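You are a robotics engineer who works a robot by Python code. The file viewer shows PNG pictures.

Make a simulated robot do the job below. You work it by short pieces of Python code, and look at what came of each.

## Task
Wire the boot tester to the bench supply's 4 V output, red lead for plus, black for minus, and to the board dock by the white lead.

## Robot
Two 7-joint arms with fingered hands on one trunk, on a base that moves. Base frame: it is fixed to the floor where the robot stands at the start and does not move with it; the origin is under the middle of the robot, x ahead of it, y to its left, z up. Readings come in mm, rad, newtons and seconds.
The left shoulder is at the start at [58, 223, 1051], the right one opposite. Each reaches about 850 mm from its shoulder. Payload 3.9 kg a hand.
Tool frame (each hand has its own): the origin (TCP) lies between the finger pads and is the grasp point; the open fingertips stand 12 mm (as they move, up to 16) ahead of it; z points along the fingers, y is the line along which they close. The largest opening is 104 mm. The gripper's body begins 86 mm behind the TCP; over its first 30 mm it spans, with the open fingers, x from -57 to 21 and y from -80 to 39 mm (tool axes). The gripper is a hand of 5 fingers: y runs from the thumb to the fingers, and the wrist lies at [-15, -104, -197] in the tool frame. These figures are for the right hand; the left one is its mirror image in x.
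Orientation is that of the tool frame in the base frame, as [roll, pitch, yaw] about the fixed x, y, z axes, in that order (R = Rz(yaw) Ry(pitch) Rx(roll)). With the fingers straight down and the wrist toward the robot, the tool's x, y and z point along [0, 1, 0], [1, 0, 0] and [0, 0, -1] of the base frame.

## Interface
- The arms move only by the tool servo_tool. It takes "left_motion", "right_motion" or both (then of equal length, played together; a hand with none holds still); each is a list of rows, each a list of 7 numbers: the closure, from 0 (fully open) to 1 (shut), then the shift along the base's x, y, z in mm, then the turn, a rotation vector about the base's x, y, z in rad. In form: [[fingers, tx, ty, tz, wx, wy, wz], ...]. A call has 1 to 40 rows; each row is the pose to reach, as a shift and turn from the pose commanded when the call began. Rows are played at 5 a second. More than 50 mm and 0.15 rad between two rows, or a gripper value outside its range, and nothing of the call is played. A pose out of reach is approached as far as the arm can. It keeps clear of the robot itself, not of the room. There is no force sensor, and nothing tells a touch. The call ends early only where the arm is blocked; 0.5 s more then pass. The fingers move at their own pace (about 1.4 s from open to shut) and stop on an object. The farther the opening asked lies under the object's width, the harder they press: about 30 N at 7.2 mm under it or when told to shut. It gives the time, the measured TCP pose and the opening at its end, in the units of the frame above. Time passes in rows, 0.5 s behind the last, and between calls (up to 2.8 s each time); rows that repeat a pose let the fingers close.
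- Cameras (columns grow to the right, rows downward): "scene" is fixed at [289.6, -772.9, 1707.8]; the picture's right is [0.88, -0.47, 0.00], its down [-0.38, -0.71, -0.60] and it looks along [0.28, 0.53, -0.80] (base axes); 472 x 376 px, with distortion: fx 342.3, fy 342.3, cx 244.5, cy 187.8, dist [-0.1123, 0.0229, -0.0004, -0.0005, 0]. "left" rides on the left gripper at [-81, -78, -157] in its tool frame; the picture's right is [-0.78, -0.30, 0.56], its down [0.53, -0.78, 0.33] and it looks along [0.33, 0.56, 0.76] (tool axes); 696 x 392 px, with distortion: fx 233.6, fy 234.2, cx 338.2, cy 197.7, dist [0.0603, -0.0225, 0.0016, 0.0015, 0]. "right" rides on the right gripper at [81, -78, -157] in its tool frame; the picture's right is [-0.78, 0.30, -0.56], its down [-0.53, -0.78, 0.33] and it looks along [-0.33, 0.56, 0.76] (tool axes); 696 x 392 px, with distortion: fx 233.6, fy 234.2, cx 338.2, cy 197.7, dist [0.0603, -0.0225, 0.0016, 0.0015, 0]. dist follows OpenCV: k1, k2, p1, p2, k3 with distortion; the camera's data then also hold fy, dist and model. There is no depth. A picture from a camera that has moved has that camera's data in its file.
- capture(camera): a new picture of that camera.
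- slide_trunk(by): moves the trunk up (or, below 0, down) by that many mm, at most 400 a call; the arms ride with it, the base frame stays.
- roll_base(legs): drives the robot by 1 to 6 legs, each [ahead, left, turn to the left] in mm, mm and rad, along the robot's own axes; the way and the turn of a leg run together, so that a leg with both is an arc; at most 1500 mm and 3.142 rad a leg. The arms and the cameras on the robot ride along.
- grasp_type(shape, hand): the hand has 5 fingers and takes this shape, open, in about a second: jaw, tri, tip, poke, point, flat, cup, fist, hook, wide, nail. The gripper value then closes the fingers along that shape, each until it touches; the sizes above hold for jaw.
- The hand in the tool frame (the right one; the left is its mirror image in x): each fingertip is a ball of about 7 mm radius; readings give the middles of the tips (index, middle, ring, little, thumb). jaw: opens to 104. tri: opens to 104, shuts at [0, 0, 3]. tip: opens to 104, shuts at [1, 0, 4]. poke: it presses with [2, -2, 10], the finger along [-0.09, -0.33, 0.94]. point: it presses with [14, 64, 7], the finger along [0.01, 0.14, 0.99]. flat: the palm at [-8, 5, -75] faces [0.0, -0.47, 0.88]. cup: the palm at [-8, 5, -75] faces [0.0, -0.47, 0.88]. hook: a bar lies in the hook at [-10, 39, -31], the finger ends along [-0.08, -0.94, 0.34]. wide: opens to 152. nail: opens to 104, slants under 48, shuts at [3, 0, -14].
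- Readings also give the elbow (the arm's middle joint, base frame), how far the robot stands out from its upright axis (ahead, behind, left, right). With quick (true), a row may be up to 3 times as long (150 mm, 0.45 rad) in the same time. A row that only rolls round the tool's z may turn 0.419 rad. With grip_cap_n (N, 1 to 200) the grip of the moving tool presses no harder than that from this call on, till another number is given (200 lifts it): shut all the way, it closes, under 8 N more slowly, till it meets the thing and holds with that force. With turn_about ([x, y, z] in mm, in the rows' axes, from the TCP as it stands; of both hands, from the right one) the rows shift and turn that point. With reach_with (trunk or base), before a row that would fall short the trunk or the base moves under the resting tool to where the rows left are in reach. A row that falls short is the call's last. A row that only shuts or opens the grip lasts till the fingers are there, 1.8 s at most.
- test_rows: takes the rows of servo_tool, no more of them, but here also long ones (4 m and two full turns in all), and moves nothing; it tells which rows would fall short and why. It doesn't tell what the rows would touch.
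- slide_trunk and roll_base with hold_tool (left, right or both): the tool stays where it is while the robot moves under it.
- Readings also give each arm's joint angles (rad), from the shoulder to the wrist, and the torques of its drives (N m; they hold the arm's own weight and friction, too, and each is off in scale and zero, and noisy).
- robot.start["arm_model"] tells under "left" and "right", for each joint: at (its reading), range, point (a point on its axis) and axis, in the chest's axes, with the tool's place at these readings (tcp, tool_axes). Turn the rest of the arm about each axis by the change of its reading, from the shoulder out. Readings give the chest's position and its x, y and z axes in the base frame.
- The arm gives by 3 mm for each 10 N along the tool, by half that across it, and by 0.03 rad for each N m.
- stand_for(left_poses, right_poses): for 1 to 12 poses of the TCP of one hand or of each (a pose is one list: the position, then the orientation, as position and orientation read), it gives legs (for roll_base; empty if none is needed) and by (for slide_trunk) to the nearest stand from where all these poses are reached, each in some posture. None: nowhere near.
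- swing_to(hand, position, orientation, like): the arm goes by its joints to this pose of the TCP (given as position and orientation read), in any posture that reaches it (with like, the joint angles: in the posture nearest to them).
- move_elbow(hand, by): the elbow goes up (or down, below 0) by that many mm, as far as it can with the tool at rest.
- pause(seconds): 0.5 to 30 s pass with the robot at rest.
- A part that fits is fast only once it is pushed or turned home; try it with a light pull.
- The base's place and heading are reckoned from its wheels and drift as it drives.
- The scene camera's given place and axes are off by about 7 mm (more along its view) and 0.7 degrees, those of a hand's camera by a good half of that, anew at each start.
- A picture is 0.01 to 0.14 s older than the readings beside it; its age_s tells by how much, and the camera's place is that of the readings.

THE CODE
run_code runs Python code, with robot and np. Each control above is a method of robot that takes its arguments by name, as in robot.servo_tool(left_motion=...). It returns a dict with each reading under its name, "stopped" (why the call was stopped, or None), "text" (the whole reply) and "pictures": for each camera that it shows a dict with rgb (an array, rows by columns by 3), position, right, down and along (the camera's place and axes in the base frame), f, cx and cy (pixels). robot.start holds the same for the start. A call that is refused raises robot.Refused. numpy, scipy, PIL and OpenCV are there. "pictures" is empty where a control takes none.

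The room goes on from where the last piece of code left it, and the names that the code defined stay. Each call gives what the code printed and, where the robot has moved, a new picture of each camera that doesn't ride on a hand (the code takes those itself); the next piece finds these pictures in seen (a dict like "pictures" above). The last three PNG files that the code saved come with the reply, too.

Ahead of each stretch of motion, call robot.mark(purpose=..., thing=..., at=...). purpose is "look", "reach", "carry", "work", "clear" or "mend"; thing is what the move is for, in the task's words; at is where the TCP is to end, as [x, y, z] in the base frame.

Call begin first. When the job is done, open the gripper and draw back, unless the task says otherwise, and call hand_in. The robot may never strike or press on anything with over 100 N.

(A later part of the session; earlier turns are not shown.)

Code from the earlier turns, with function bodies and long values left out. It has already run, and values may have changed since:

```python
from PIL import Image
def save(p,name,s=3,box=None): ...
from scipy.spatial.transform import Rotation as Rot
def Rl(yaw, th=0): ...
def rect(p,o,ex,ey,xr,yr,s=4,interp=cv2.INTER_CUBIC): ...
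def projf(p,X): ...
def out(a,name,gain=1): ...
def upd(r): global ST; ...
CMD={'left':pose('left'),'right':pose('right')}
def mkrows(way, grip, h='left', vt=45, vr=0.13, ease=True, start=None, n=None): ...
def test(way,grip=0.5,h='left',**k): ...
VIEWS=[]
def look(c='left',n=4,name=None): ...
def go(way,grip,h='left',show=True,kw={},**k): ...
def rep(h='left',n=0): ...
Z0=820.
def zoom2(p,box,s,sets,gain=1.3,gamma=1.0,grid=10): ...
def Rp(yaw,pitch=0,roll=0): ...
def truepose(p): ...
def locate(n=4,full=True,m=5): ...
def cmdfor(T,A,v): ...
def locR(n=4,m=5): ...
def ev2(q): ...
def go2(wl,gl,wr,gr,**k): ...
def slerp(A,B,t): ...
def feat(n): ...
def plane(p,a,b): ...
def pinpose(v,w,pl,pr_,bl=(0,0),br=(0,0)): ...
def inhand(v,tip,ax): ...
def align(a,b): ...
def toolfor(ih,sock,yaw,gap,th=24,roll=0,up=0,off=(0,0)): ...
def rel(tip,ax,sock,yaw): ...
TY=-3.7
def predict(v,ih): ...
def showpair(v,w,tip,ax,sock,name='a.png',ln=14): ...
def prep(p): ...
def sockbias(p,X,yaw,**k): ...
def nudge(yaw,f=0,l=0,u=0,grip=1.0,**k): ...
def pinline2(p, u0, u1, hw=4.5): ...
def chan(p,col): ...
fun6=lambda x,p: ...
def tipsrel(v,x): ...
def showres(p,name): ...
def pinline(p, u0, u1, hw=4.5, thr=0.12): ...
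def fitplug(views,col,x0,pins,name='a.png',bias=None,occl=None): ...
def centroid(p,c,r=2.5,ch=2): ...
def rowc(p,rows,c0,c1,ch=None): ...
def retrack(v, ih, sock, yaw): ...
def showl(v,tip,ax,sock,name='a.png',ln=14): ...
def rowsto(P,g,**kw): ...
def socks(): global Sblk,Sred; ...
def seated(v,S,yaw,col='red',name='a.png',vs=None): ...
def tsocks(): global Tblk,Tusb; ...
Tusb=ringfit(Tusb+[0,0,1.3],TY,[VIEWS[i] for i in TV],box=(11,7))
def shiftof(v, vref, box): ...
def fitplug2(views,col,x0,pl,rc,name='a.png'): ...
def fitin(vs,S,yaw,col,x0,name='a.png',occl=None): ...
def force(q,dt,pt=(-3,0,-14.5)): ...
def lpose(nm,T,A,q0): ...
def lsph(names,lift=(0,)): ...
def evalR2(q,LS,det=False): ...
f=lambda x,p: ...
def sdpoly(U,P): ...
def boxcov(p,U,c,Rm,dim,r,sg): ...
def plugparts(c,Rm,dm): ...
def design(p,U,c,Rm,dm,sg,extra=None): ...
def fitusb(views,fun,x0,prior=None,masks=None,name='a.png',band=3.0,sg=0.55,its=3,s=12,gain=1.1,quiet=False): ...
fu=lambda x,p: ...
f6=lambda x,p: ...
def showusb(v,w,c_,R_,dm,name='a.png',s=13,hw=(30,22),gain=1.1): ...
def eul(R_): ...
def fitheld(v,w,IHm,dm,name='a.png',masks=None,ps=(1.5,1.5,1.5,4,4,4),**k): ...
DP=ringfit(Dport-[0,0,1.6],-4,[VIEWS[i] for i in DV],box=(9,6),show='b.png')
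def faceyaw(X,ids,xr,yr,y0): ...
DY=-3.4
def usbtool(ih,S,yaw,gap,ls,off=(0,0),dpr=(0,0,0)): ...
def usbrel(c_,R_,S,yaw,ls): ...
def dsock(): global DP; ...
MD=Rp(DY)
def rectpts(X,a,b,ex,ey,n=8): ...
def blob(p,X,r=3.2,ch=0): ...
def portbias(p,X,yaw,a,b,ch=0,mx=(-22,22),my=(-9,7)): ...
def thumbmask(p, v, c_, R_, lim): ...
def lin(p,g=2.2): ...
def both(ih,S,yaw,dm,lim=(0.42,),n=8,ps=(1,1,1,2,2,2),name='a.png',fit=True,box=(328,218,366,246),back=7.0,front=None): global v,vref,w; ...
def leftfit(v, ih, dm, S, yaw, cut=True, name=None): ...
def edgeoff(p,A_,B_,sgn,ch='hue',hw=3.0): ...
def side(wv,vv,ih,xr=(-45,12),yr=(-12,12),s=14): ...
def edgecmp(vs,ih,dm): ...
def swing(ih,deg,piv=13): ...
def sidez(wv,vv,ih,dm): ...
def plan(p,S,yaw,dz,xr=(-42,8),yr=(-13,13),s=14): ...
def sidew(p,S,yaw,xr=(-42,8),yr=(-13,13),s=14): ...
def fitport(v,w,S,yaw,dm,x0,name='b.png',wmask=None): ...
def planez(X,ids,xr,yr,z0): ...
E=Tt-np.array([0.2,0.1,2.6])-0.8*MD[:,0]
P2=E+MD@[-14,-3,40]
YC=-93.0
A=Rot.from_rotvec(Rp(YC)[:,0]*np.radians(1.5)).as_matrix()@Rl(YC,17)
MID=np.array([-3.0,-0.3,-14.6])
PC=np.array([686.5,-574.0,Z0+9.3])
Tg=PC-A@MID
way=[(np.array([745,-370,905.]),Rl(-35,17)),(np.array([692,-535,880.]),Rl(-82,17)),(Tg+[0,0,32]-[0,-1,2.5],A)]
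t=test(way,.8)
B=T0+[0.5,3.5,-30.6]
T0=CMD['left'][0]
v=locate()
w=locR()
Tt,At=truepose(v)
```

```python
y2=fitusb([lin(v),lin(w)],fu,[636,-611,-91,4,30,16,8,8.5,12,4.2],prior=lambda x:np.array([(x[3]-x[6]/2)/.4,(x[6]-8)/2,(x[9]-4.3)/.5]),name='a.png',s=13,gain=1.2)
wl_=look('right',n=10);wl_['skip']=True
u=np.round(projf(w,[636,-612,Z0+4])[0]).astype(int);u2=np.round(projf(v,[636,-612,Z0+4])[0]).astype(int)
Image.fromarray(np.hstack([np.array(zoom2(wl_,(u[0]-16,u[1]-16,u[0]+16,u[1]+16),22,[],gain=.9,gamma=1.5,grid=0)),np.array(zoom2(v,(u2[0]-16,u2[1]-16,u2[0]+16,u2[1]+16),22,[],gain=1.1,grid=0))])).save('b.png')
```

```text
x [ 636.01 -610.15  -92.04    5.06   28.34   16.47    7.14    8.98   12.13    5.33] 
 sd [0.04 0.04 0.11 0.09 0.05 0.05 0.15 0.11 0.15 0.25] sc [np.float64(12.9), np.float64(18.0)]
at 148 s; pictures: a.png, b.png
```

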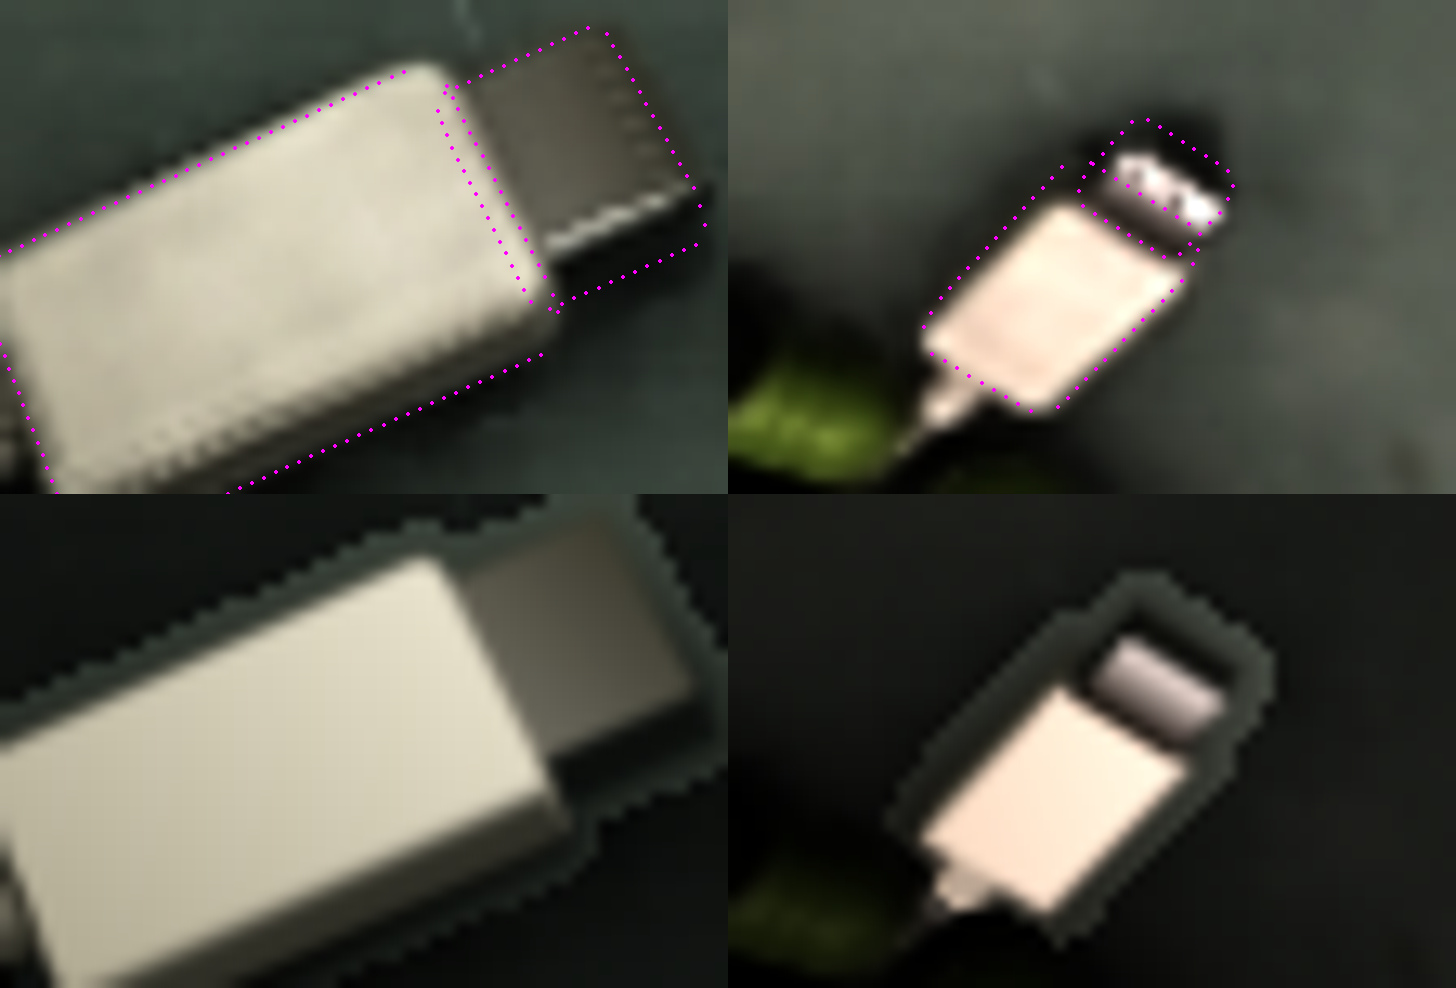

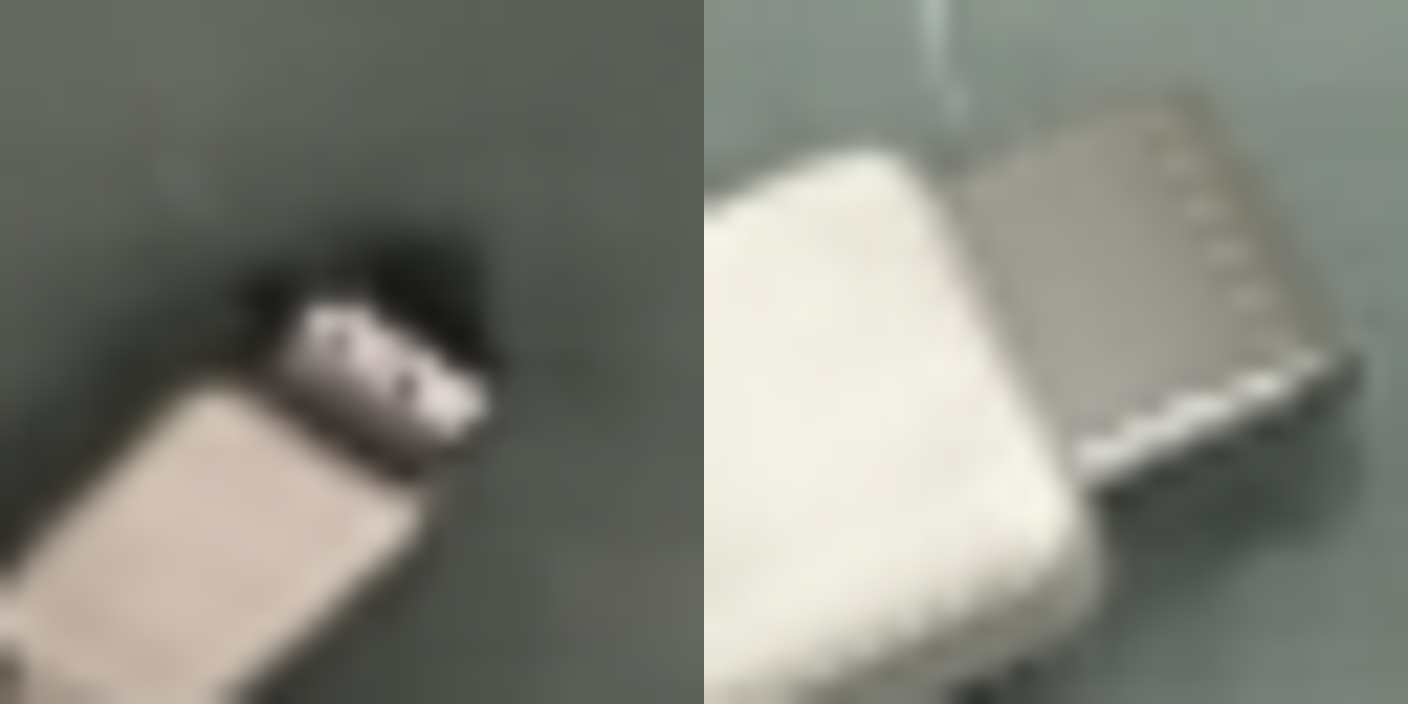

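```python
DM2=np.array([29.5,16.2,7.6,9.0,12.0,4.4]);LS2=9.0
T0,A0=CMD['left'];G=T0+[1.0,-28.0,-1.8]
robot.mark(purpose='reach',thing='white lead',at=[float(t) for t in G])
rowsto([T0+[0,0,3],T0+[0.3,-8,4],T0+[0.8,-22,3.5],G+[0,0,2],G],[.70,.69,.69,.70,.71])
v=locate();w=locR()
y2=fitusb([lin(v),lin(w)],fu,[636,-611,-92,4,*DM2],prior=lambda x:np.array([(x[3]-x[6]/2)/.4,(x[6]-8)/2,(x[9]-4.3)/.5]),name='a.png',s=13,gain=1.2)
X2=y2[:3];tipsrel(v,X2)
```

```text
5 rows t 149.0 pos [ 637.1 -594.2  794.3] err [0.5 0.7 3.2] rot err deg [0.21 0.03 0.31] open 29.7 
  q [1.635, 0.038, -1.731, 1.794, 0.754, -1.11, 1.689] elbow [466.1, -223.4, 1020.9] 
  tips [[-1.8, 21.9, -13.6], [8.0, -4.2, -46.5], [25.0, -6.5, -54.9], [35.8, -8.4, -62.3], [-2.3, -21.9, -16.0]] 
  tau [15.05, -2.92, 5.2, 1.65, -0.49, 0.46, -0.19]
Z0 800.2 +- 0.36 HE [ 1.98 -1.1  11.21] [-0.44  0.21 -0.28] sd [0.17 0.23 0.32] | R [ 0.92  4.86 -4.85] [-0.23  0.04 -0.24] ODO [-5.161 -8.068  0.01 ]
  145 left (52, 0.12) [-0.78 -0.41  0.56] [ 0.03 -0.03  0.07] sd [0.22 0.3  0.33]
true-cmd [-0.09 -0.89  3.54] [0.3  0.07 0.27] true [ 636.53 -595.82  794.6 ]
Z0 800.2 +- 0.36 HE [ 1.97 -1.1  11.22] [-0.44  0.21 -0.28] sd [0.17 0.23 0.32] | R [ 0.91  4.85 -4.84] [-0.23  0.04 -0.24] ODO [-5.164 -8.072  0.01 ]
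  146 right (71, 0.07) [ 0.03 -0.29 -0.07] [ 0.05 -0.01 -0.02] sd [0.25 0.27 0.39]
x [ 633.63 -609.73  -98.53    4.08   28.86   16.27    7.6     9.17   12.06    3.95] 
 sd [0.05 0.06 0.15 0.12 0.12 0.06 0.21 0.13 0.13 0.29] sc [np.float64(14.8), np.float64(18.3)]
tips rel plug (ahead,left,height) [array([-18.5,  22. ,   8.5]), array([-14.3, -21.6,   9.8])]
at 149 s; pictures: scene, a.png
```

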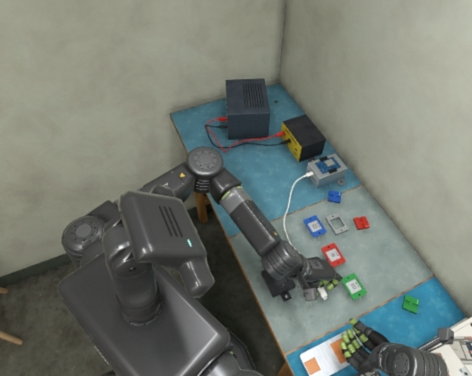

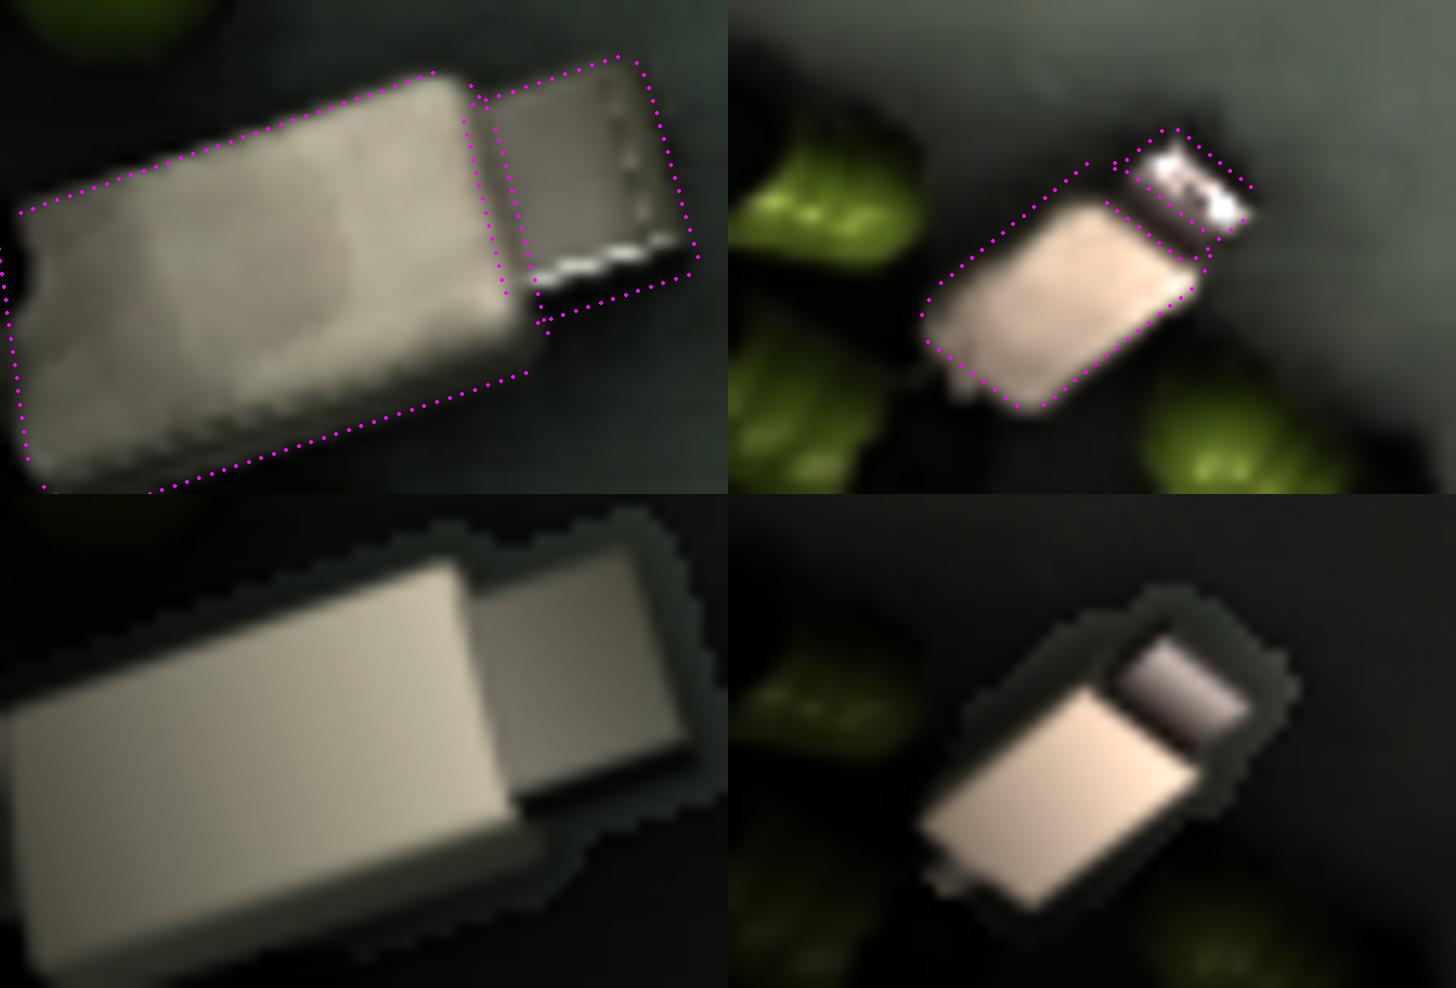

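```python
DM2=np.array([29.0,16.2,7.6,9.1,12.0,4.1]);LS2=9.1
T0,A0=CMD['left'];Rz=Rp(-5.5);pm=T0+A0@MID;A1=Rz@A0;T1=pm-A1@MID
go([(T1,A1)],.76,n=1,show=False,kw=dict(grip_cap_n=22))
rowsto([T1]*3,[.84,1,1])
v=locate();w=locR();tipsrel(v,X2)
z=fitusb([lin(v),lin(w)],lambda x,p:(x[:3],Rp(*x[3:6]),DM2),np.r_[y2[:2],Z0+4,y2[2],0,0],prior=lambda x:np.r_[(x[2]-Z0-4)/1.0,x[4]/4,x[5]/5],s=13,gain=1.3)
IH2=inhand(v,z[:3],Rp(*z[3:6]));print(IH2[0].round(2),eul(Rl(0,17)@IH2[1]).round(1))
```

```text
3 rows t 151.1 pos [ 633.8 -594.5  794.8] err [-2.7  0.5  3.7] rot err deg [ 0.15 -0.03  0.04] open 14.1 
  q [1.651, 0.061, -1.747, 1.787, 0.792, -1.014, 1.592] elbow [465.1, -218.1, 1022.9] 
  tips [[-2.5, 13.2, -14.7], [8.6, -2.8, -58.1], [24.7, -7.1, -64.0], [37.2, -6.2, -69.9], [-3.2, -14.6, -16.5]] 
  tau [15.57, -2.66, 5.01, 0.93, -0.54, 0.66, -0.13]
Z0 800.2 +- 0.36 HE [ 2.   -1.11 11.23] [-0.44  0.21 -0.29] sd [0.17 0.23 0.32] | R [ 0.89  4.84 -4.84] [-0.23  0.04 -0.24] ODO [-5.139 -8.051  0.01 ]
  147 left (52, 0.09) [-0.18 -0.8   0.31] [-0.02  0.02  0.09] sd [0.21 0.29 0.32]
true-cmd [-0.77 -1.19  3.31] [ 0.27 -0.18  0.06] true [ 635.7  -596.17  794.37]
Z0 800.19 +- 0.36 HE [ 1.99 -1.11 11.24] [-0.44  0.21 -0.29] sd [0.17 0.23 0.32] | R [ 0.88  4.83 -4.83] [-0.23  0.04 -0.24] ODO [-5.138 -8.056  0.01 ]
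  148 right (74, 0.07) [ 0.04 -0.25 -0.02] [ 0.05 -0.02 -0.02] sd [0.24 0.26 0.39]
tips rel plug (ahead,left,height) [array([-15.6,  12.8,   9.4]), array([-15.4, -15. ,  10.5])]
x [ 632.66 -609.65  803.97  -98.62    2.13   -0.1 ] 
 sd [0.07 0.05 0.1  0.22 0.36 0.53] sc [np.float64(15.7), np.float64(18.7)]
[-15.97  -0.75  -5.25] [-0.2  1.8 -1.7]
at 151 s; pictures: scene, a.png
```

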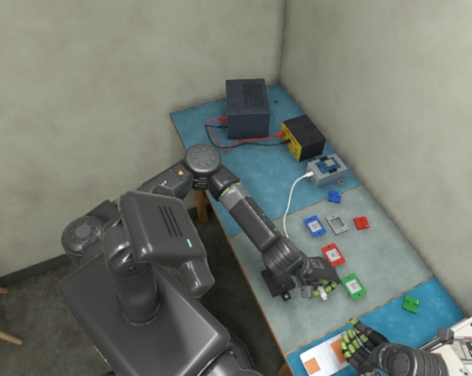

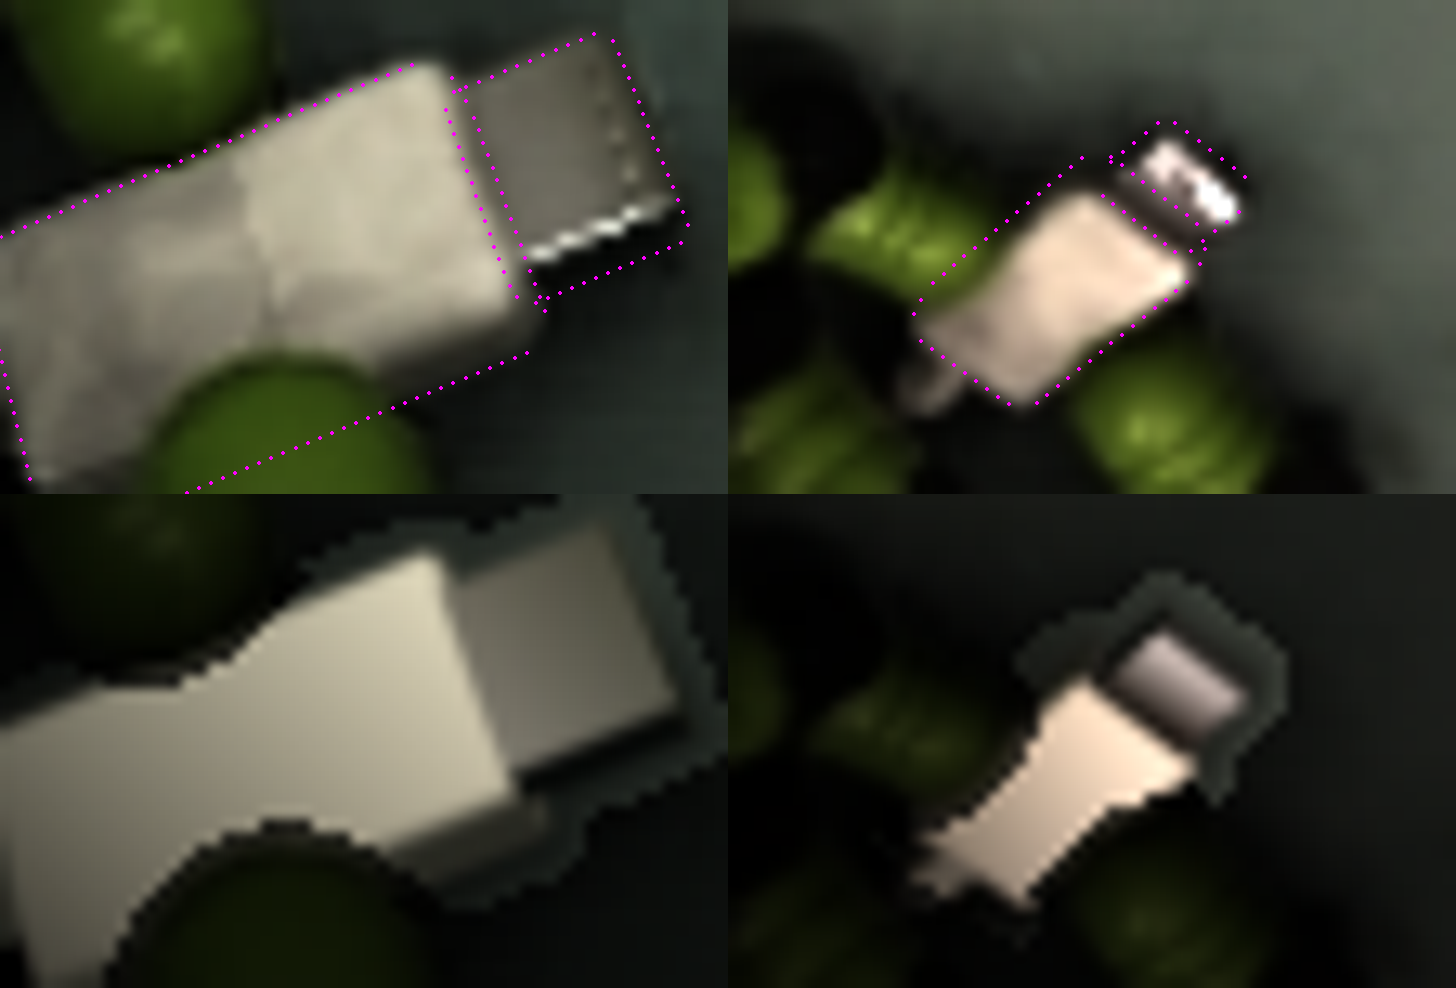

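```python
tsocks();print(Tusb);print(faceyaw(Tusb,[7,8,30,65],(-60,22),(-25,32),-3.7))
T,A=usbtool(IH2,Tusb,TY,18,LS2,dpr=(0,1.0,0));Tc=T-np.array([0.3,0.3,2.2]);Ac=Rot.from_rotvec(np.radians([-.22,-.15,.05])).as_matrix()@A
T0,A0=CMD['left']
way=[(T0+[1,3,30],A0),(np.array([668,-490,905.]),Rl(-80,17)),(np.array([722,-320,925.]),Rl(-38,17)),(Tc+[-26,-22,48],slerp(Rl(-38,17),Ac,.85)),(Tc+[-9,-1,9],Ac),(Tc,Ac)]
rows=[[1,0,0,6,0,0,0],[1,0,1,15,0,0,0]]
rr=mkrows(way,1.0,vt=36,vr=0.11,start=(T0+[0,1,15],A0));rows+=[[r_[0],r_[1],r_[2]+1,r_[3]+15]+r_[4:] for r_ in rr]
t=robot.test_rows(left_motion=rows);print(len(rows),t['text'][:200])
robot.mark(purpose='carry',thing='white lead',at=[float(t_) for t_ in Tc])
if 'every row is in reach' in t['text']:
    vref=v;r=upd(robot.servo_tool(left_motion=rows));print(r['stopped']);CMD['left']=(Tc,Ac);rep('left',len(rows))
    c_,R_=both(IH2,Tusb,TY,DM2,box=(328,216,366,246));showusb(v,w,c_,R_,DM2,gain=1.4,hw=(34,24),s=11);save(v,'b.png',2);save(w,'c.png',2)
```

```text
[ 834.005 -145.994  842.231]
[7, 8, 30, 65] [-3.61 -0.35] -0.974
[-3.609 -0.355]
20 every row is in reach
left fingertips at the last pose, as now bent (base frame): [[792.0, -131.0, 848.0], [767.0, -146.0, 885.0], [749.0, -149.0, 885.0], [736.0, -147.0, 887.0], [790.0, -159.0, 848.0
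None
20 rows t 155.7 pos [ 791.4 -144.3  831.9] err [-1.8 -1.6  1.7] rot err deg [-0.01  0.12  0.06] open 12.0 
  q [1.738, 0.321, -1.74, 1.105, 0.916, -1.459, 2.147] elbow [427.9, -145.0, 1056.3] 
  tips [[-3.7, 13.1, -14.2], [8.4, -2.1, -59.0], [25.1, -3.7, -65.7], [37.2, -6.2, -69.9], [-3.0, -15.0, -14.9]] 
  tau [21.77, -1.97, 4.46, 1.13, -1.02, 0.16, -0.03]
Z0 800.14 +- 0.36 HE [ 1.97 -1.11 11.3 ] [-0.44  0.21 -0.29] sd [0.17 0.23 0.32] | R [ 0.87  4.79 -4.81] [-0.23  0.04 -0.24] ODO [-5.165 -8.058  0.01 ]
  149 left (50, 0.12) [-1.68  0.18  0.12] [-0.    0.02  0.05] sd [0.21 0.21 0.34]
true-cmd [-0.88 -2.68  1.85] [ 0.02  0.12 -0.08] true [ 792.28 -145.35  832.02]
Z0 800.14 +- 0.36 HE [ 1.97 -1.11 11.3 ] [-0.44  0.21 -0.29] sd [0.17 0.23 0.32] | R [ 0.86  4.78 -4.8 ] [-0.23  0.04 -0.25] ODO [-5.163 -8.039  0.01 ]
  150 right (106, 0.07) [ 0.01 -0.33  0.08] [ 0.04 -0.01 -0.01] sd [0.23 0.25 0.38]
shift (np.float64(1.8), np.float64(0.9), 0.76)
as held before: tip rel port (ahead,left,up) [-18.99  -3.07  -0.46] yaw,pitch(down),roll [-0.   1.  -0.2]
at 156 s; pictures: scene, a.png, b.png, c.png
```

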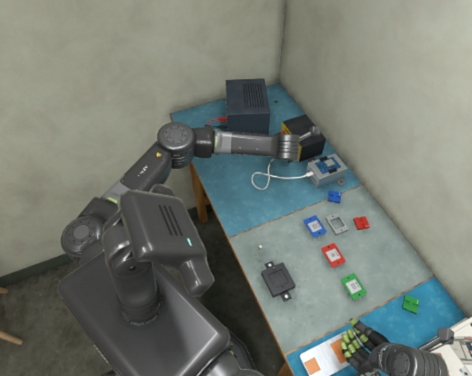

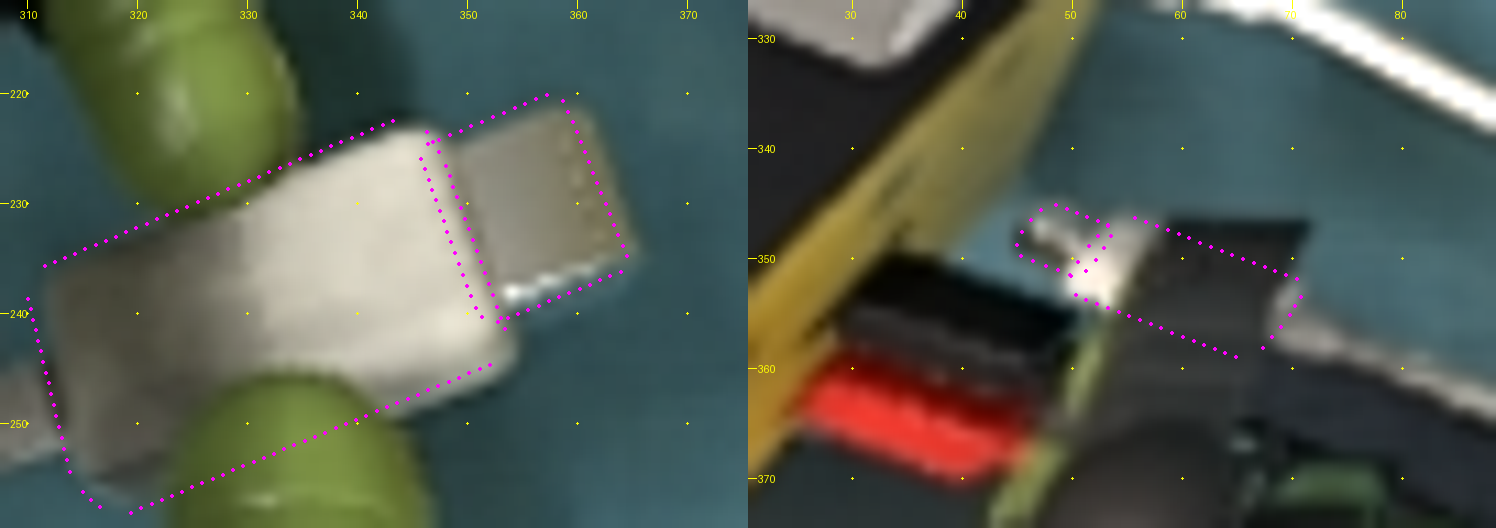

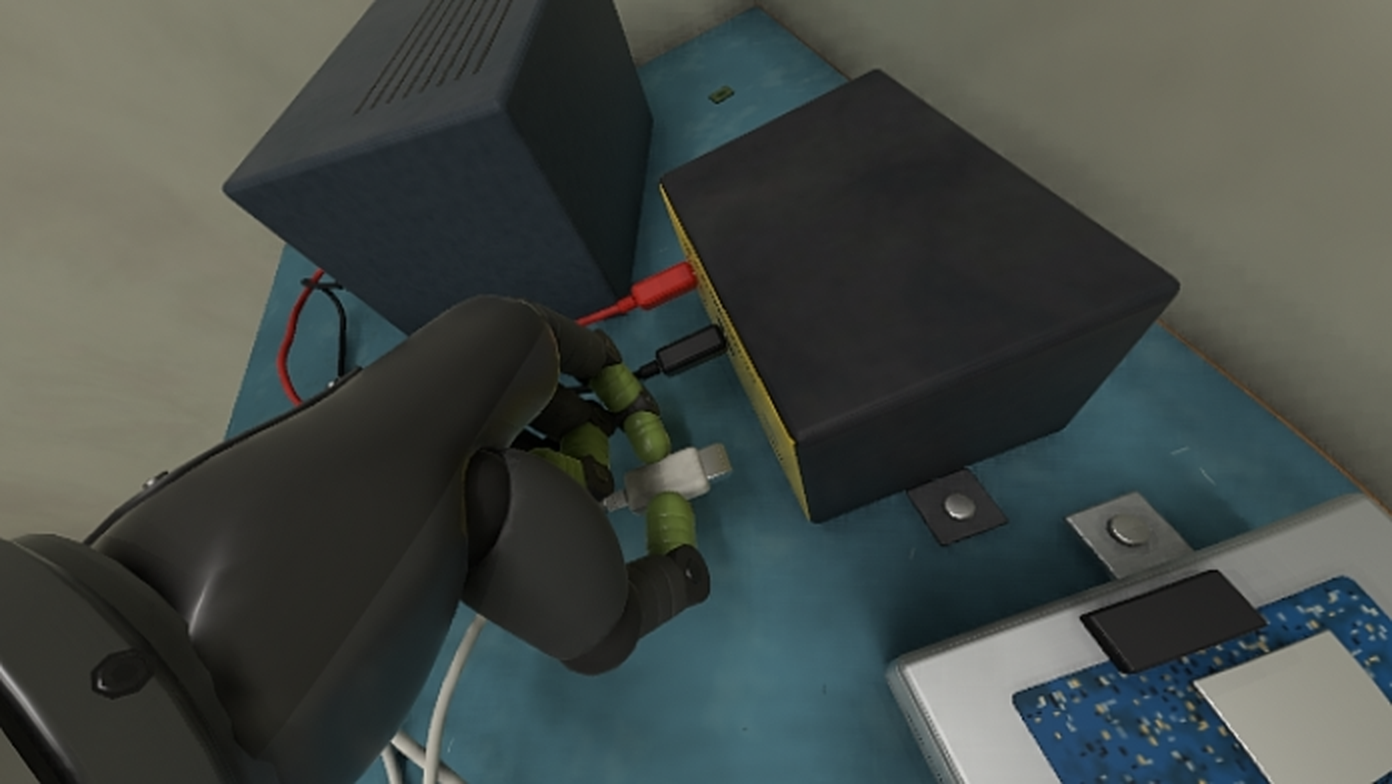

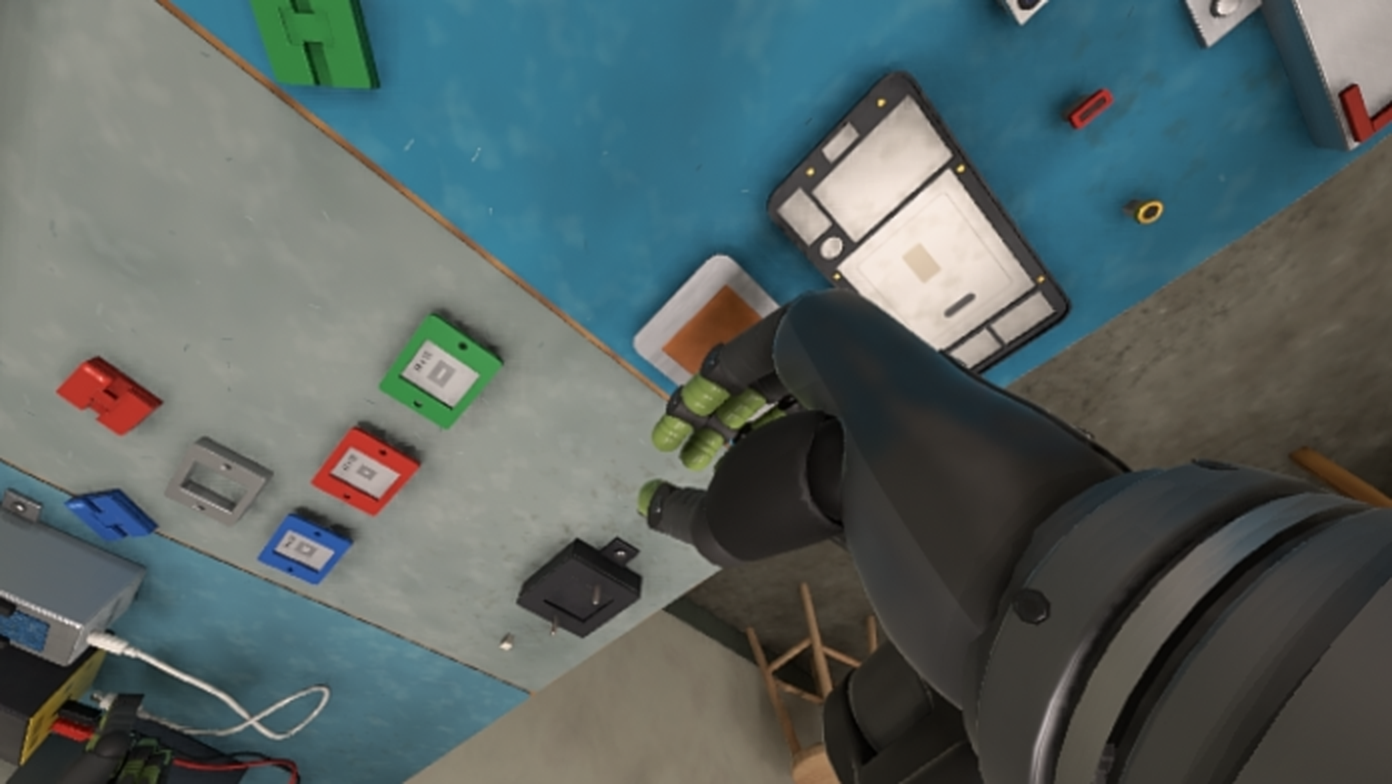

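```python
tsocks();print(Tusb);MT=Rp(TY);M=MT
bU=portbias(w,Tusb,TY,7,3.1,mx=(-22,17),my=(-10,12));print('bias',bU,'uz',projf(w,Tusb+[0,0,1])[0]-projf(w,Tusb)[0])
def wmask(w,c_,R_,back=4.5,top=12):
    # right view: only what lies ahead of the thumb's edge
    a,b=projf(w,[c_+R_@[-back+3.0,0,-8],c_+R_@[-back-3.5,0,6]]);d=(b-a)/np.linalg.norm(b-a);n=np.array([-d[1],d[0]]);n*=np.sign((projf(w,c_+R_[:,0]*8)[0]-a)@n)
    return lambda U:(U-a)@n>0
mk={w['id']:lambda U:(((U[:,0]-57.0)+(U[:,1]-347)*0.52<0)&(U[:,1]<349.5+(U[:,0]-40)*.33))|((U[:,0]>69.5)&(U[:,1]<358.5)&(U[:,1]>350)),v['id']:lambda U:U[:,0]>308}
for g in (2.2,1.3):
    ih=fitheld(lin(v,g),lin(w,g),IH2,DM2,masks=mk,s=14,gain=1.8);c_,R_=predict(v,ih);usbrel(c_,R_,Tusb,TY,LS2)
im=np.clip(side(w,v,ih,(-50,16),(-13,13))*1.3,0,255);im[182,::6]=(255,0,255);im[::6,700]=(255,0,255);out(im,'b.png')
```

```text
[ 834.043 -145.949  842.171]
bias [-0.26   0.032] uz [-0.545  0.564]
x [ 806.33 -148.01  841.13   -4.47    0.83    1.56] 
 sd [0.07 0.13 0.2  0.46 0.68 0.77] sc [np.float64(15.7), np.float64(10.9)]
in hand [-16.31  -1.5   -4.33] ypr rel [-1.   1.7  0. ]
tip rel port (ahead,left,up) [-18.42  -3.96  -1.17] yaw,pitch(down),roll [-0.8  0.8  1.6]
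x [ 806.47 -148.07  841.43   -4.93    0.11    2.02] 
 sd [0.07 0.14 0.23 0.41 0.67 0.91] sc [np.float64(22.4), np.float64(17.8)]
in hand [-16.54  -1.55  -4.57] ypr rel [-1.4  1.   0.5]
tip rel port (ahead,left,up) [-18.28  -4.1   -0.76] yaw,pitch(down),roll [-1.2  0.1  2. ]
at 156 s; pictures: a.png, b.png
```

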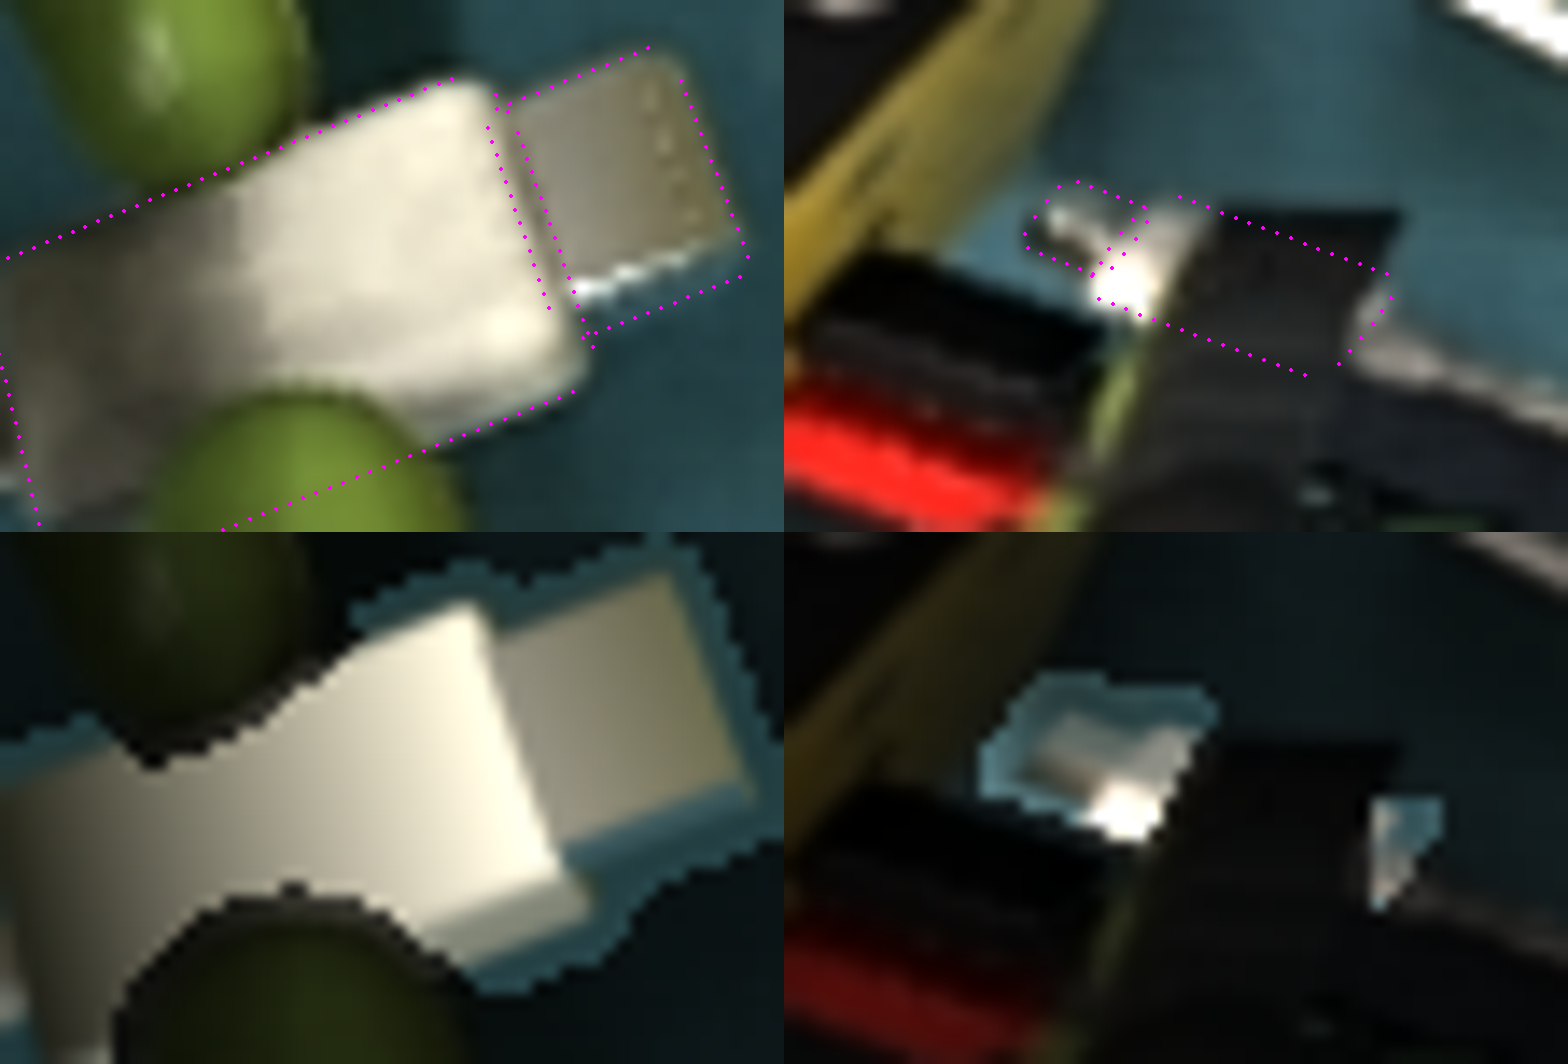

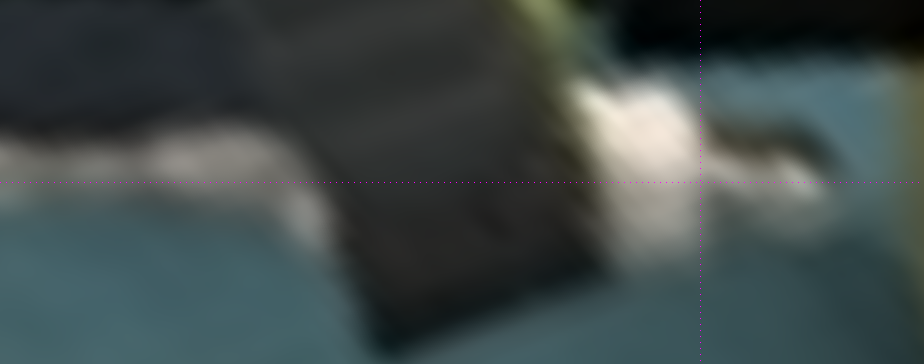

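```python
c_,R_=predict(v,ih);R_=MT@Rp(-1.0,1.4,1.8);c_=Tusb+MT@[-18.3,-4.0,-0.85]-R_[:,0]*LS2;IH2=inhand(v,c_,R_)
T,A=usbtool(IH2,Tusb,TY,6.0,LS2,off=(-0.9,0.0),dpr=(0,0.2,0.3));Tc,Ac=cmdfor(T,A,v);print((Tc-CMD['left'][0]).round(2))
robot.mark(purpose='work',thing='white lead',at=[float(t_) for t_ in Tc+15*MT[:,0]])
vref=v;go([(Tc,Ac)],1.0,n=3,kw=dict(grip_cap_n=200))
c_,R_=both(IH2,Tusb,TY,DM2,box=(328,216,366,246));showusb(v,w,c_,R_,DM2,gain=1.4,hw=(34,24),s=11);edgecmp([vref,v],IH2,DM2)
def sideim(w,v,ih):
    im=np.clip(side(w,v,ih,(-50,16),(-13,13))*1.3,0,255);im[182,::6]=(255,0,255);im[::6,700]=(255,0,255);return im
out(np.vstack([sideim(VIEWS[150],vref,IH2),sideim(w,v,IH2)]),'b.png');sidez(VIEWS[150],vref,IH2,DM2);sidez(w,v,IH2,DM2)
```

```text
[12.6   1.62  0.29]
3 rows t 156.6 pos [ 805.3 -142.3  831.3] err [-0.5 -1.3  0.8] rot err deg [0.09 0.09 0.06] open 10.6 
  q [1.726, 0.286, -1.719, 1.014, 0.923, -1.428, 2.124] elbow [433.8, -149.4, 1053.1] 
  tips [[-3.1, 12.1, -13.3], [8.4, -2.1, -59.0], [25.1, -3.7, -65.7], [37.2, -6.2, -69.9], [-3.0, -15.0, -14.9]] 
  tau [20.75, -2.99, 3.87, 0.2, -1.04, 0.41, -0.08]
Z0 800.1 +- 0.36 HE [ 1.96 -1.07 11.37] [-0.44  0.21 -0.29] sd [0.17 0.22 0.32] | R [ 0.83  4.76 -4.76] [-0.23  0.04 -0.25] ODO [-5.206 -8.039  0.01 ]
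  151 left (53, 0.11) [-0.77 -0.78 -1.1 ] [ 0.03 -0.01  0.01] sd [0.2  0.21 0.34]
true-cmd [ 0.06 -1.43  2.03] [0.21 0.18 0.01] true [ 805.82 -142.47  832.5 ]
Z0 800.1 +- 0.36 HE [ 1.95 -1.08 11.37] [-0.44  0.21 -0.29] sd [0.17 0.22 0.32] | R [ 0.81  4.75 -4.75] [-0.23  0.04 -0.25] ODO [-5.205 -8.031  0.01 ]
  152 right (105, 0.07) [ 0.03 -0.23  0.07] [ 0.04 -0.01 -0.01] sd [0.23 0.25 0.38]
shift (np.float64(-0.7), np.float64(0.7), 0.96)
as held before: tip rel port (ahead,left,up) [-5.14  0.42  0.13] yaw,pitch(down),roll [0.1 0.3 0.5]
far front [-0.25, -0.6]; far rear [-0.09, -0.73]; near [-0.14, -0.02]; shell far [-0.15, -0.35]; 
top face z 2.86 shell glint 0.31
code132:7: RuntimeWarning: invalid value encountered in power
  g=(side(wv,vv,ih,(-7,1),(-9,9),10)[...,0]/255)**2.2;pr=g[:,25:70].mean(1);zs=np.arange(9,-9,-.1)[:len(pr)];al=np.clip(pr-.45*pr.max(),0,None)
top face z nan shell glint -0.23
at 157 s; pictures: scene, a.png, b.png
```

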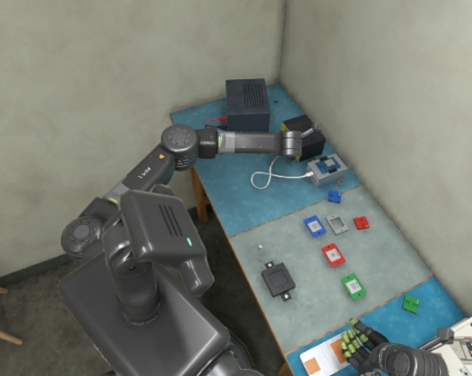

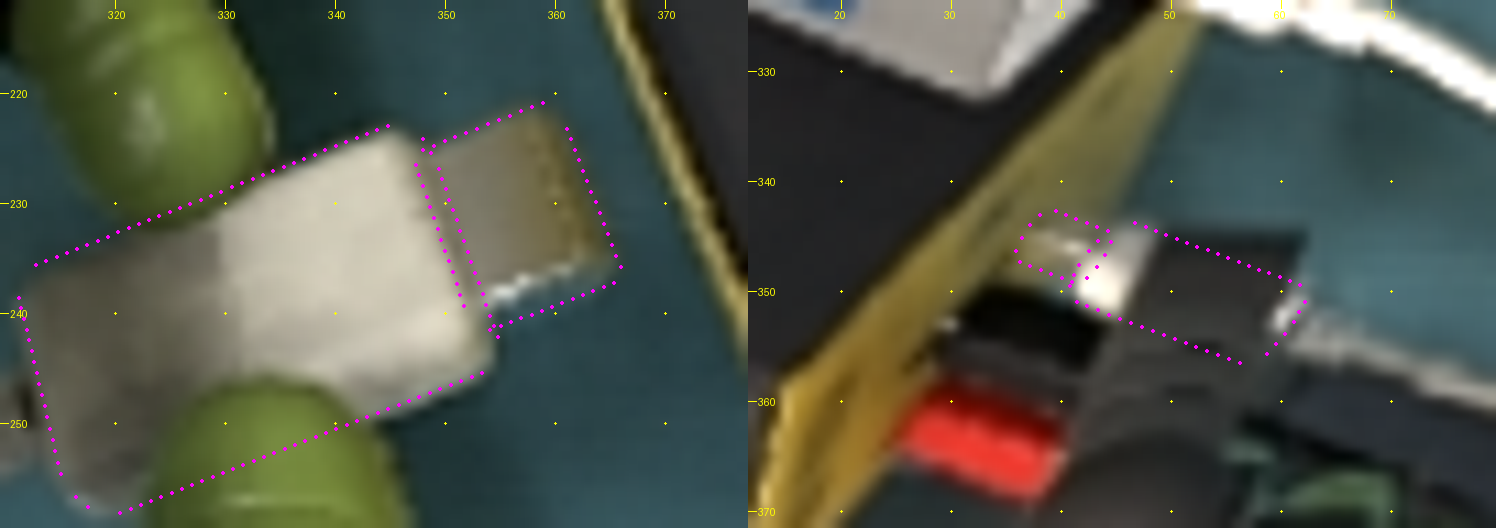

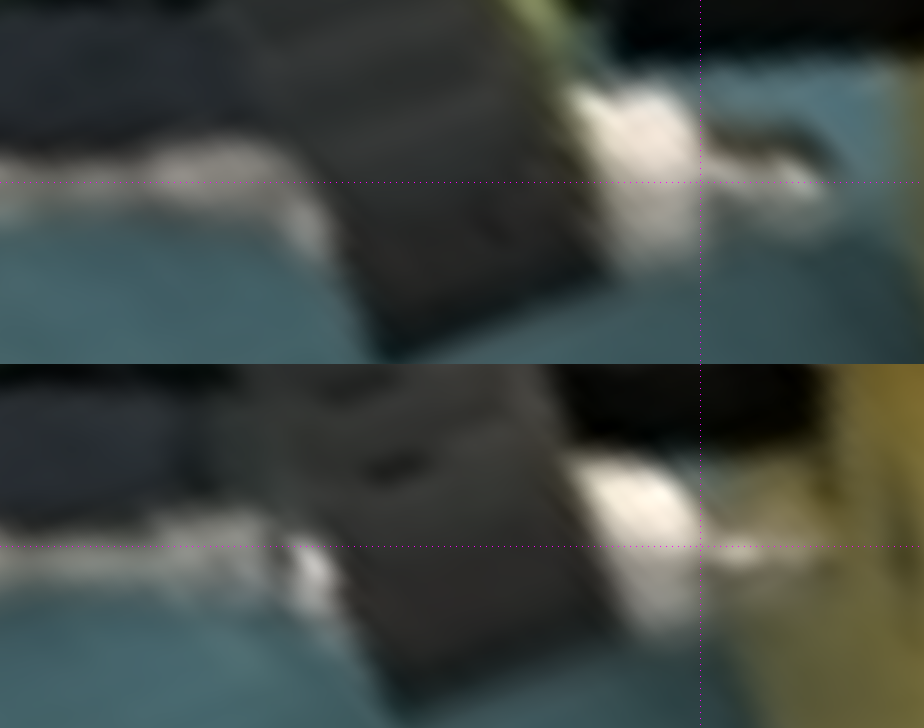

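```python
c_,R_=predict(v,IH2);IH2=inhand(v,c_+MT@[-0.3,-0.05,-0.52],R_)
def sidez(wv,vv,ih,dm):
    g=(np.clip(side(wv,vv,ih,(-7,1),(-9,9),10)[...,0],0,255)/255)**2.2;pr=g[:,25:70].mean(1);zs=np.arange(9,-9,-.1)[:len(pr)];al=np.clip(pr-.45*pr.max(),0,None)
    g3=(np.clip(side(wv,vv,ih,(1.5,5),(-4,4),10)[...,2],0,255)/255)**2.2;p3=g3.mean(1);al3=np.clip(p3-.7*p3.max(),0,None)
    print('top face z',((al*zs).sum()/al.sum()).round(2),'shell glint',((al3*np.arange(4,-4,-.1)[:len(p3)]).sum()/al3.sum()).round(2))
vref=v;wref=w;nudge(TY,4.4,-0.15,0.4,n=2)
c_,R_=both(IH2,Tusb,TY,DM2,box=(328,216,360,246));showusb(v,w,c_,R_,DM2,gain=1.4,hw=(34,24),s=11);edgecmp([vref,v],IH2,DM2)
out(np.vstack([sideim(wref,vref,IH2),sideim(w,v,IH2)]),'b.png');sidez(wref,vref,IH2,DM2);sidez(w,v,IH2,DM2)
```

```text
2 rows t 157.4 pos [ 809.6 -142.9  832.2] err [-0.5 -1.4  1.3] rot err deg [0.2  0.08 0.04] open 10.6 
  q [1.724, 0.269, -1.716, 0.983, 0.923, -1.421, 2.112] elbow [439.0, -153.1, 1049.1] 
  tips [[-3.1, 12.1, -13.3], [8.4, -2.1, -59.0], [25.1, -3.7, -65.7], [37.2, -6.2, -69.9], [-3.0, -15.0, -14.9]] 
  tau [21.59, -2.39, 3.84, 0.52, -0.96, 0.44, -0.12]
Z0 800.09 +- 0.36 HE [ 1.94 -1.1  11.39] [-0.44  0.21 -0.29] sd [0.17 0.22 0.31] | R [ 0.81  4.73 -4.76] [-0.23  0.04 -0.25] ODO [-5.209 -8.035  0.01 ]
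  153 left (52, 0.11) [-1.24  0.77  0.14] [ 0.06 -0.01 -0.08] sd [0.2  0.21 0.34]
true-cmd [ 0.27 -2.08  2.14] [ 0.2   0.2  -0.02] true [ 810.41 -143.55  833.01]
Z0 800.1 +- 0.36 HE [ 1.93 -1.1  11.4 ] [-0.44  0.21 -0.29] sd [0.17 0.22 0.31] | R [ 0.79  4.72 -4.76] [-0.23  0.04 -0.25] ODO [-5.205 -8.034  0.01 ]
  154 right (103, 0.07) [ 0.04 -0.26  0.08] [ 0.04 -0.01 -0.02] sd [0.23 0.25 0.37]
shift (np.float64(-0.1), np.float64(0.0), 0.96)
as held before: tip rel port (ahead,left,up) [-0.78 -0.37  0.07] yaw,pitch(down),roll [0.1 0.3 0.5]
far front [-0.22, -0.18]; far rear [-0.5, -0.5]; near [-0.2, -0.11]; shell far [0.07, 0.05]; 
top face z 2.82 shell glint 0.27
top face z 2.67 shell glint 0.45
at 157 s; pictures: scene, a.png, b.png
```

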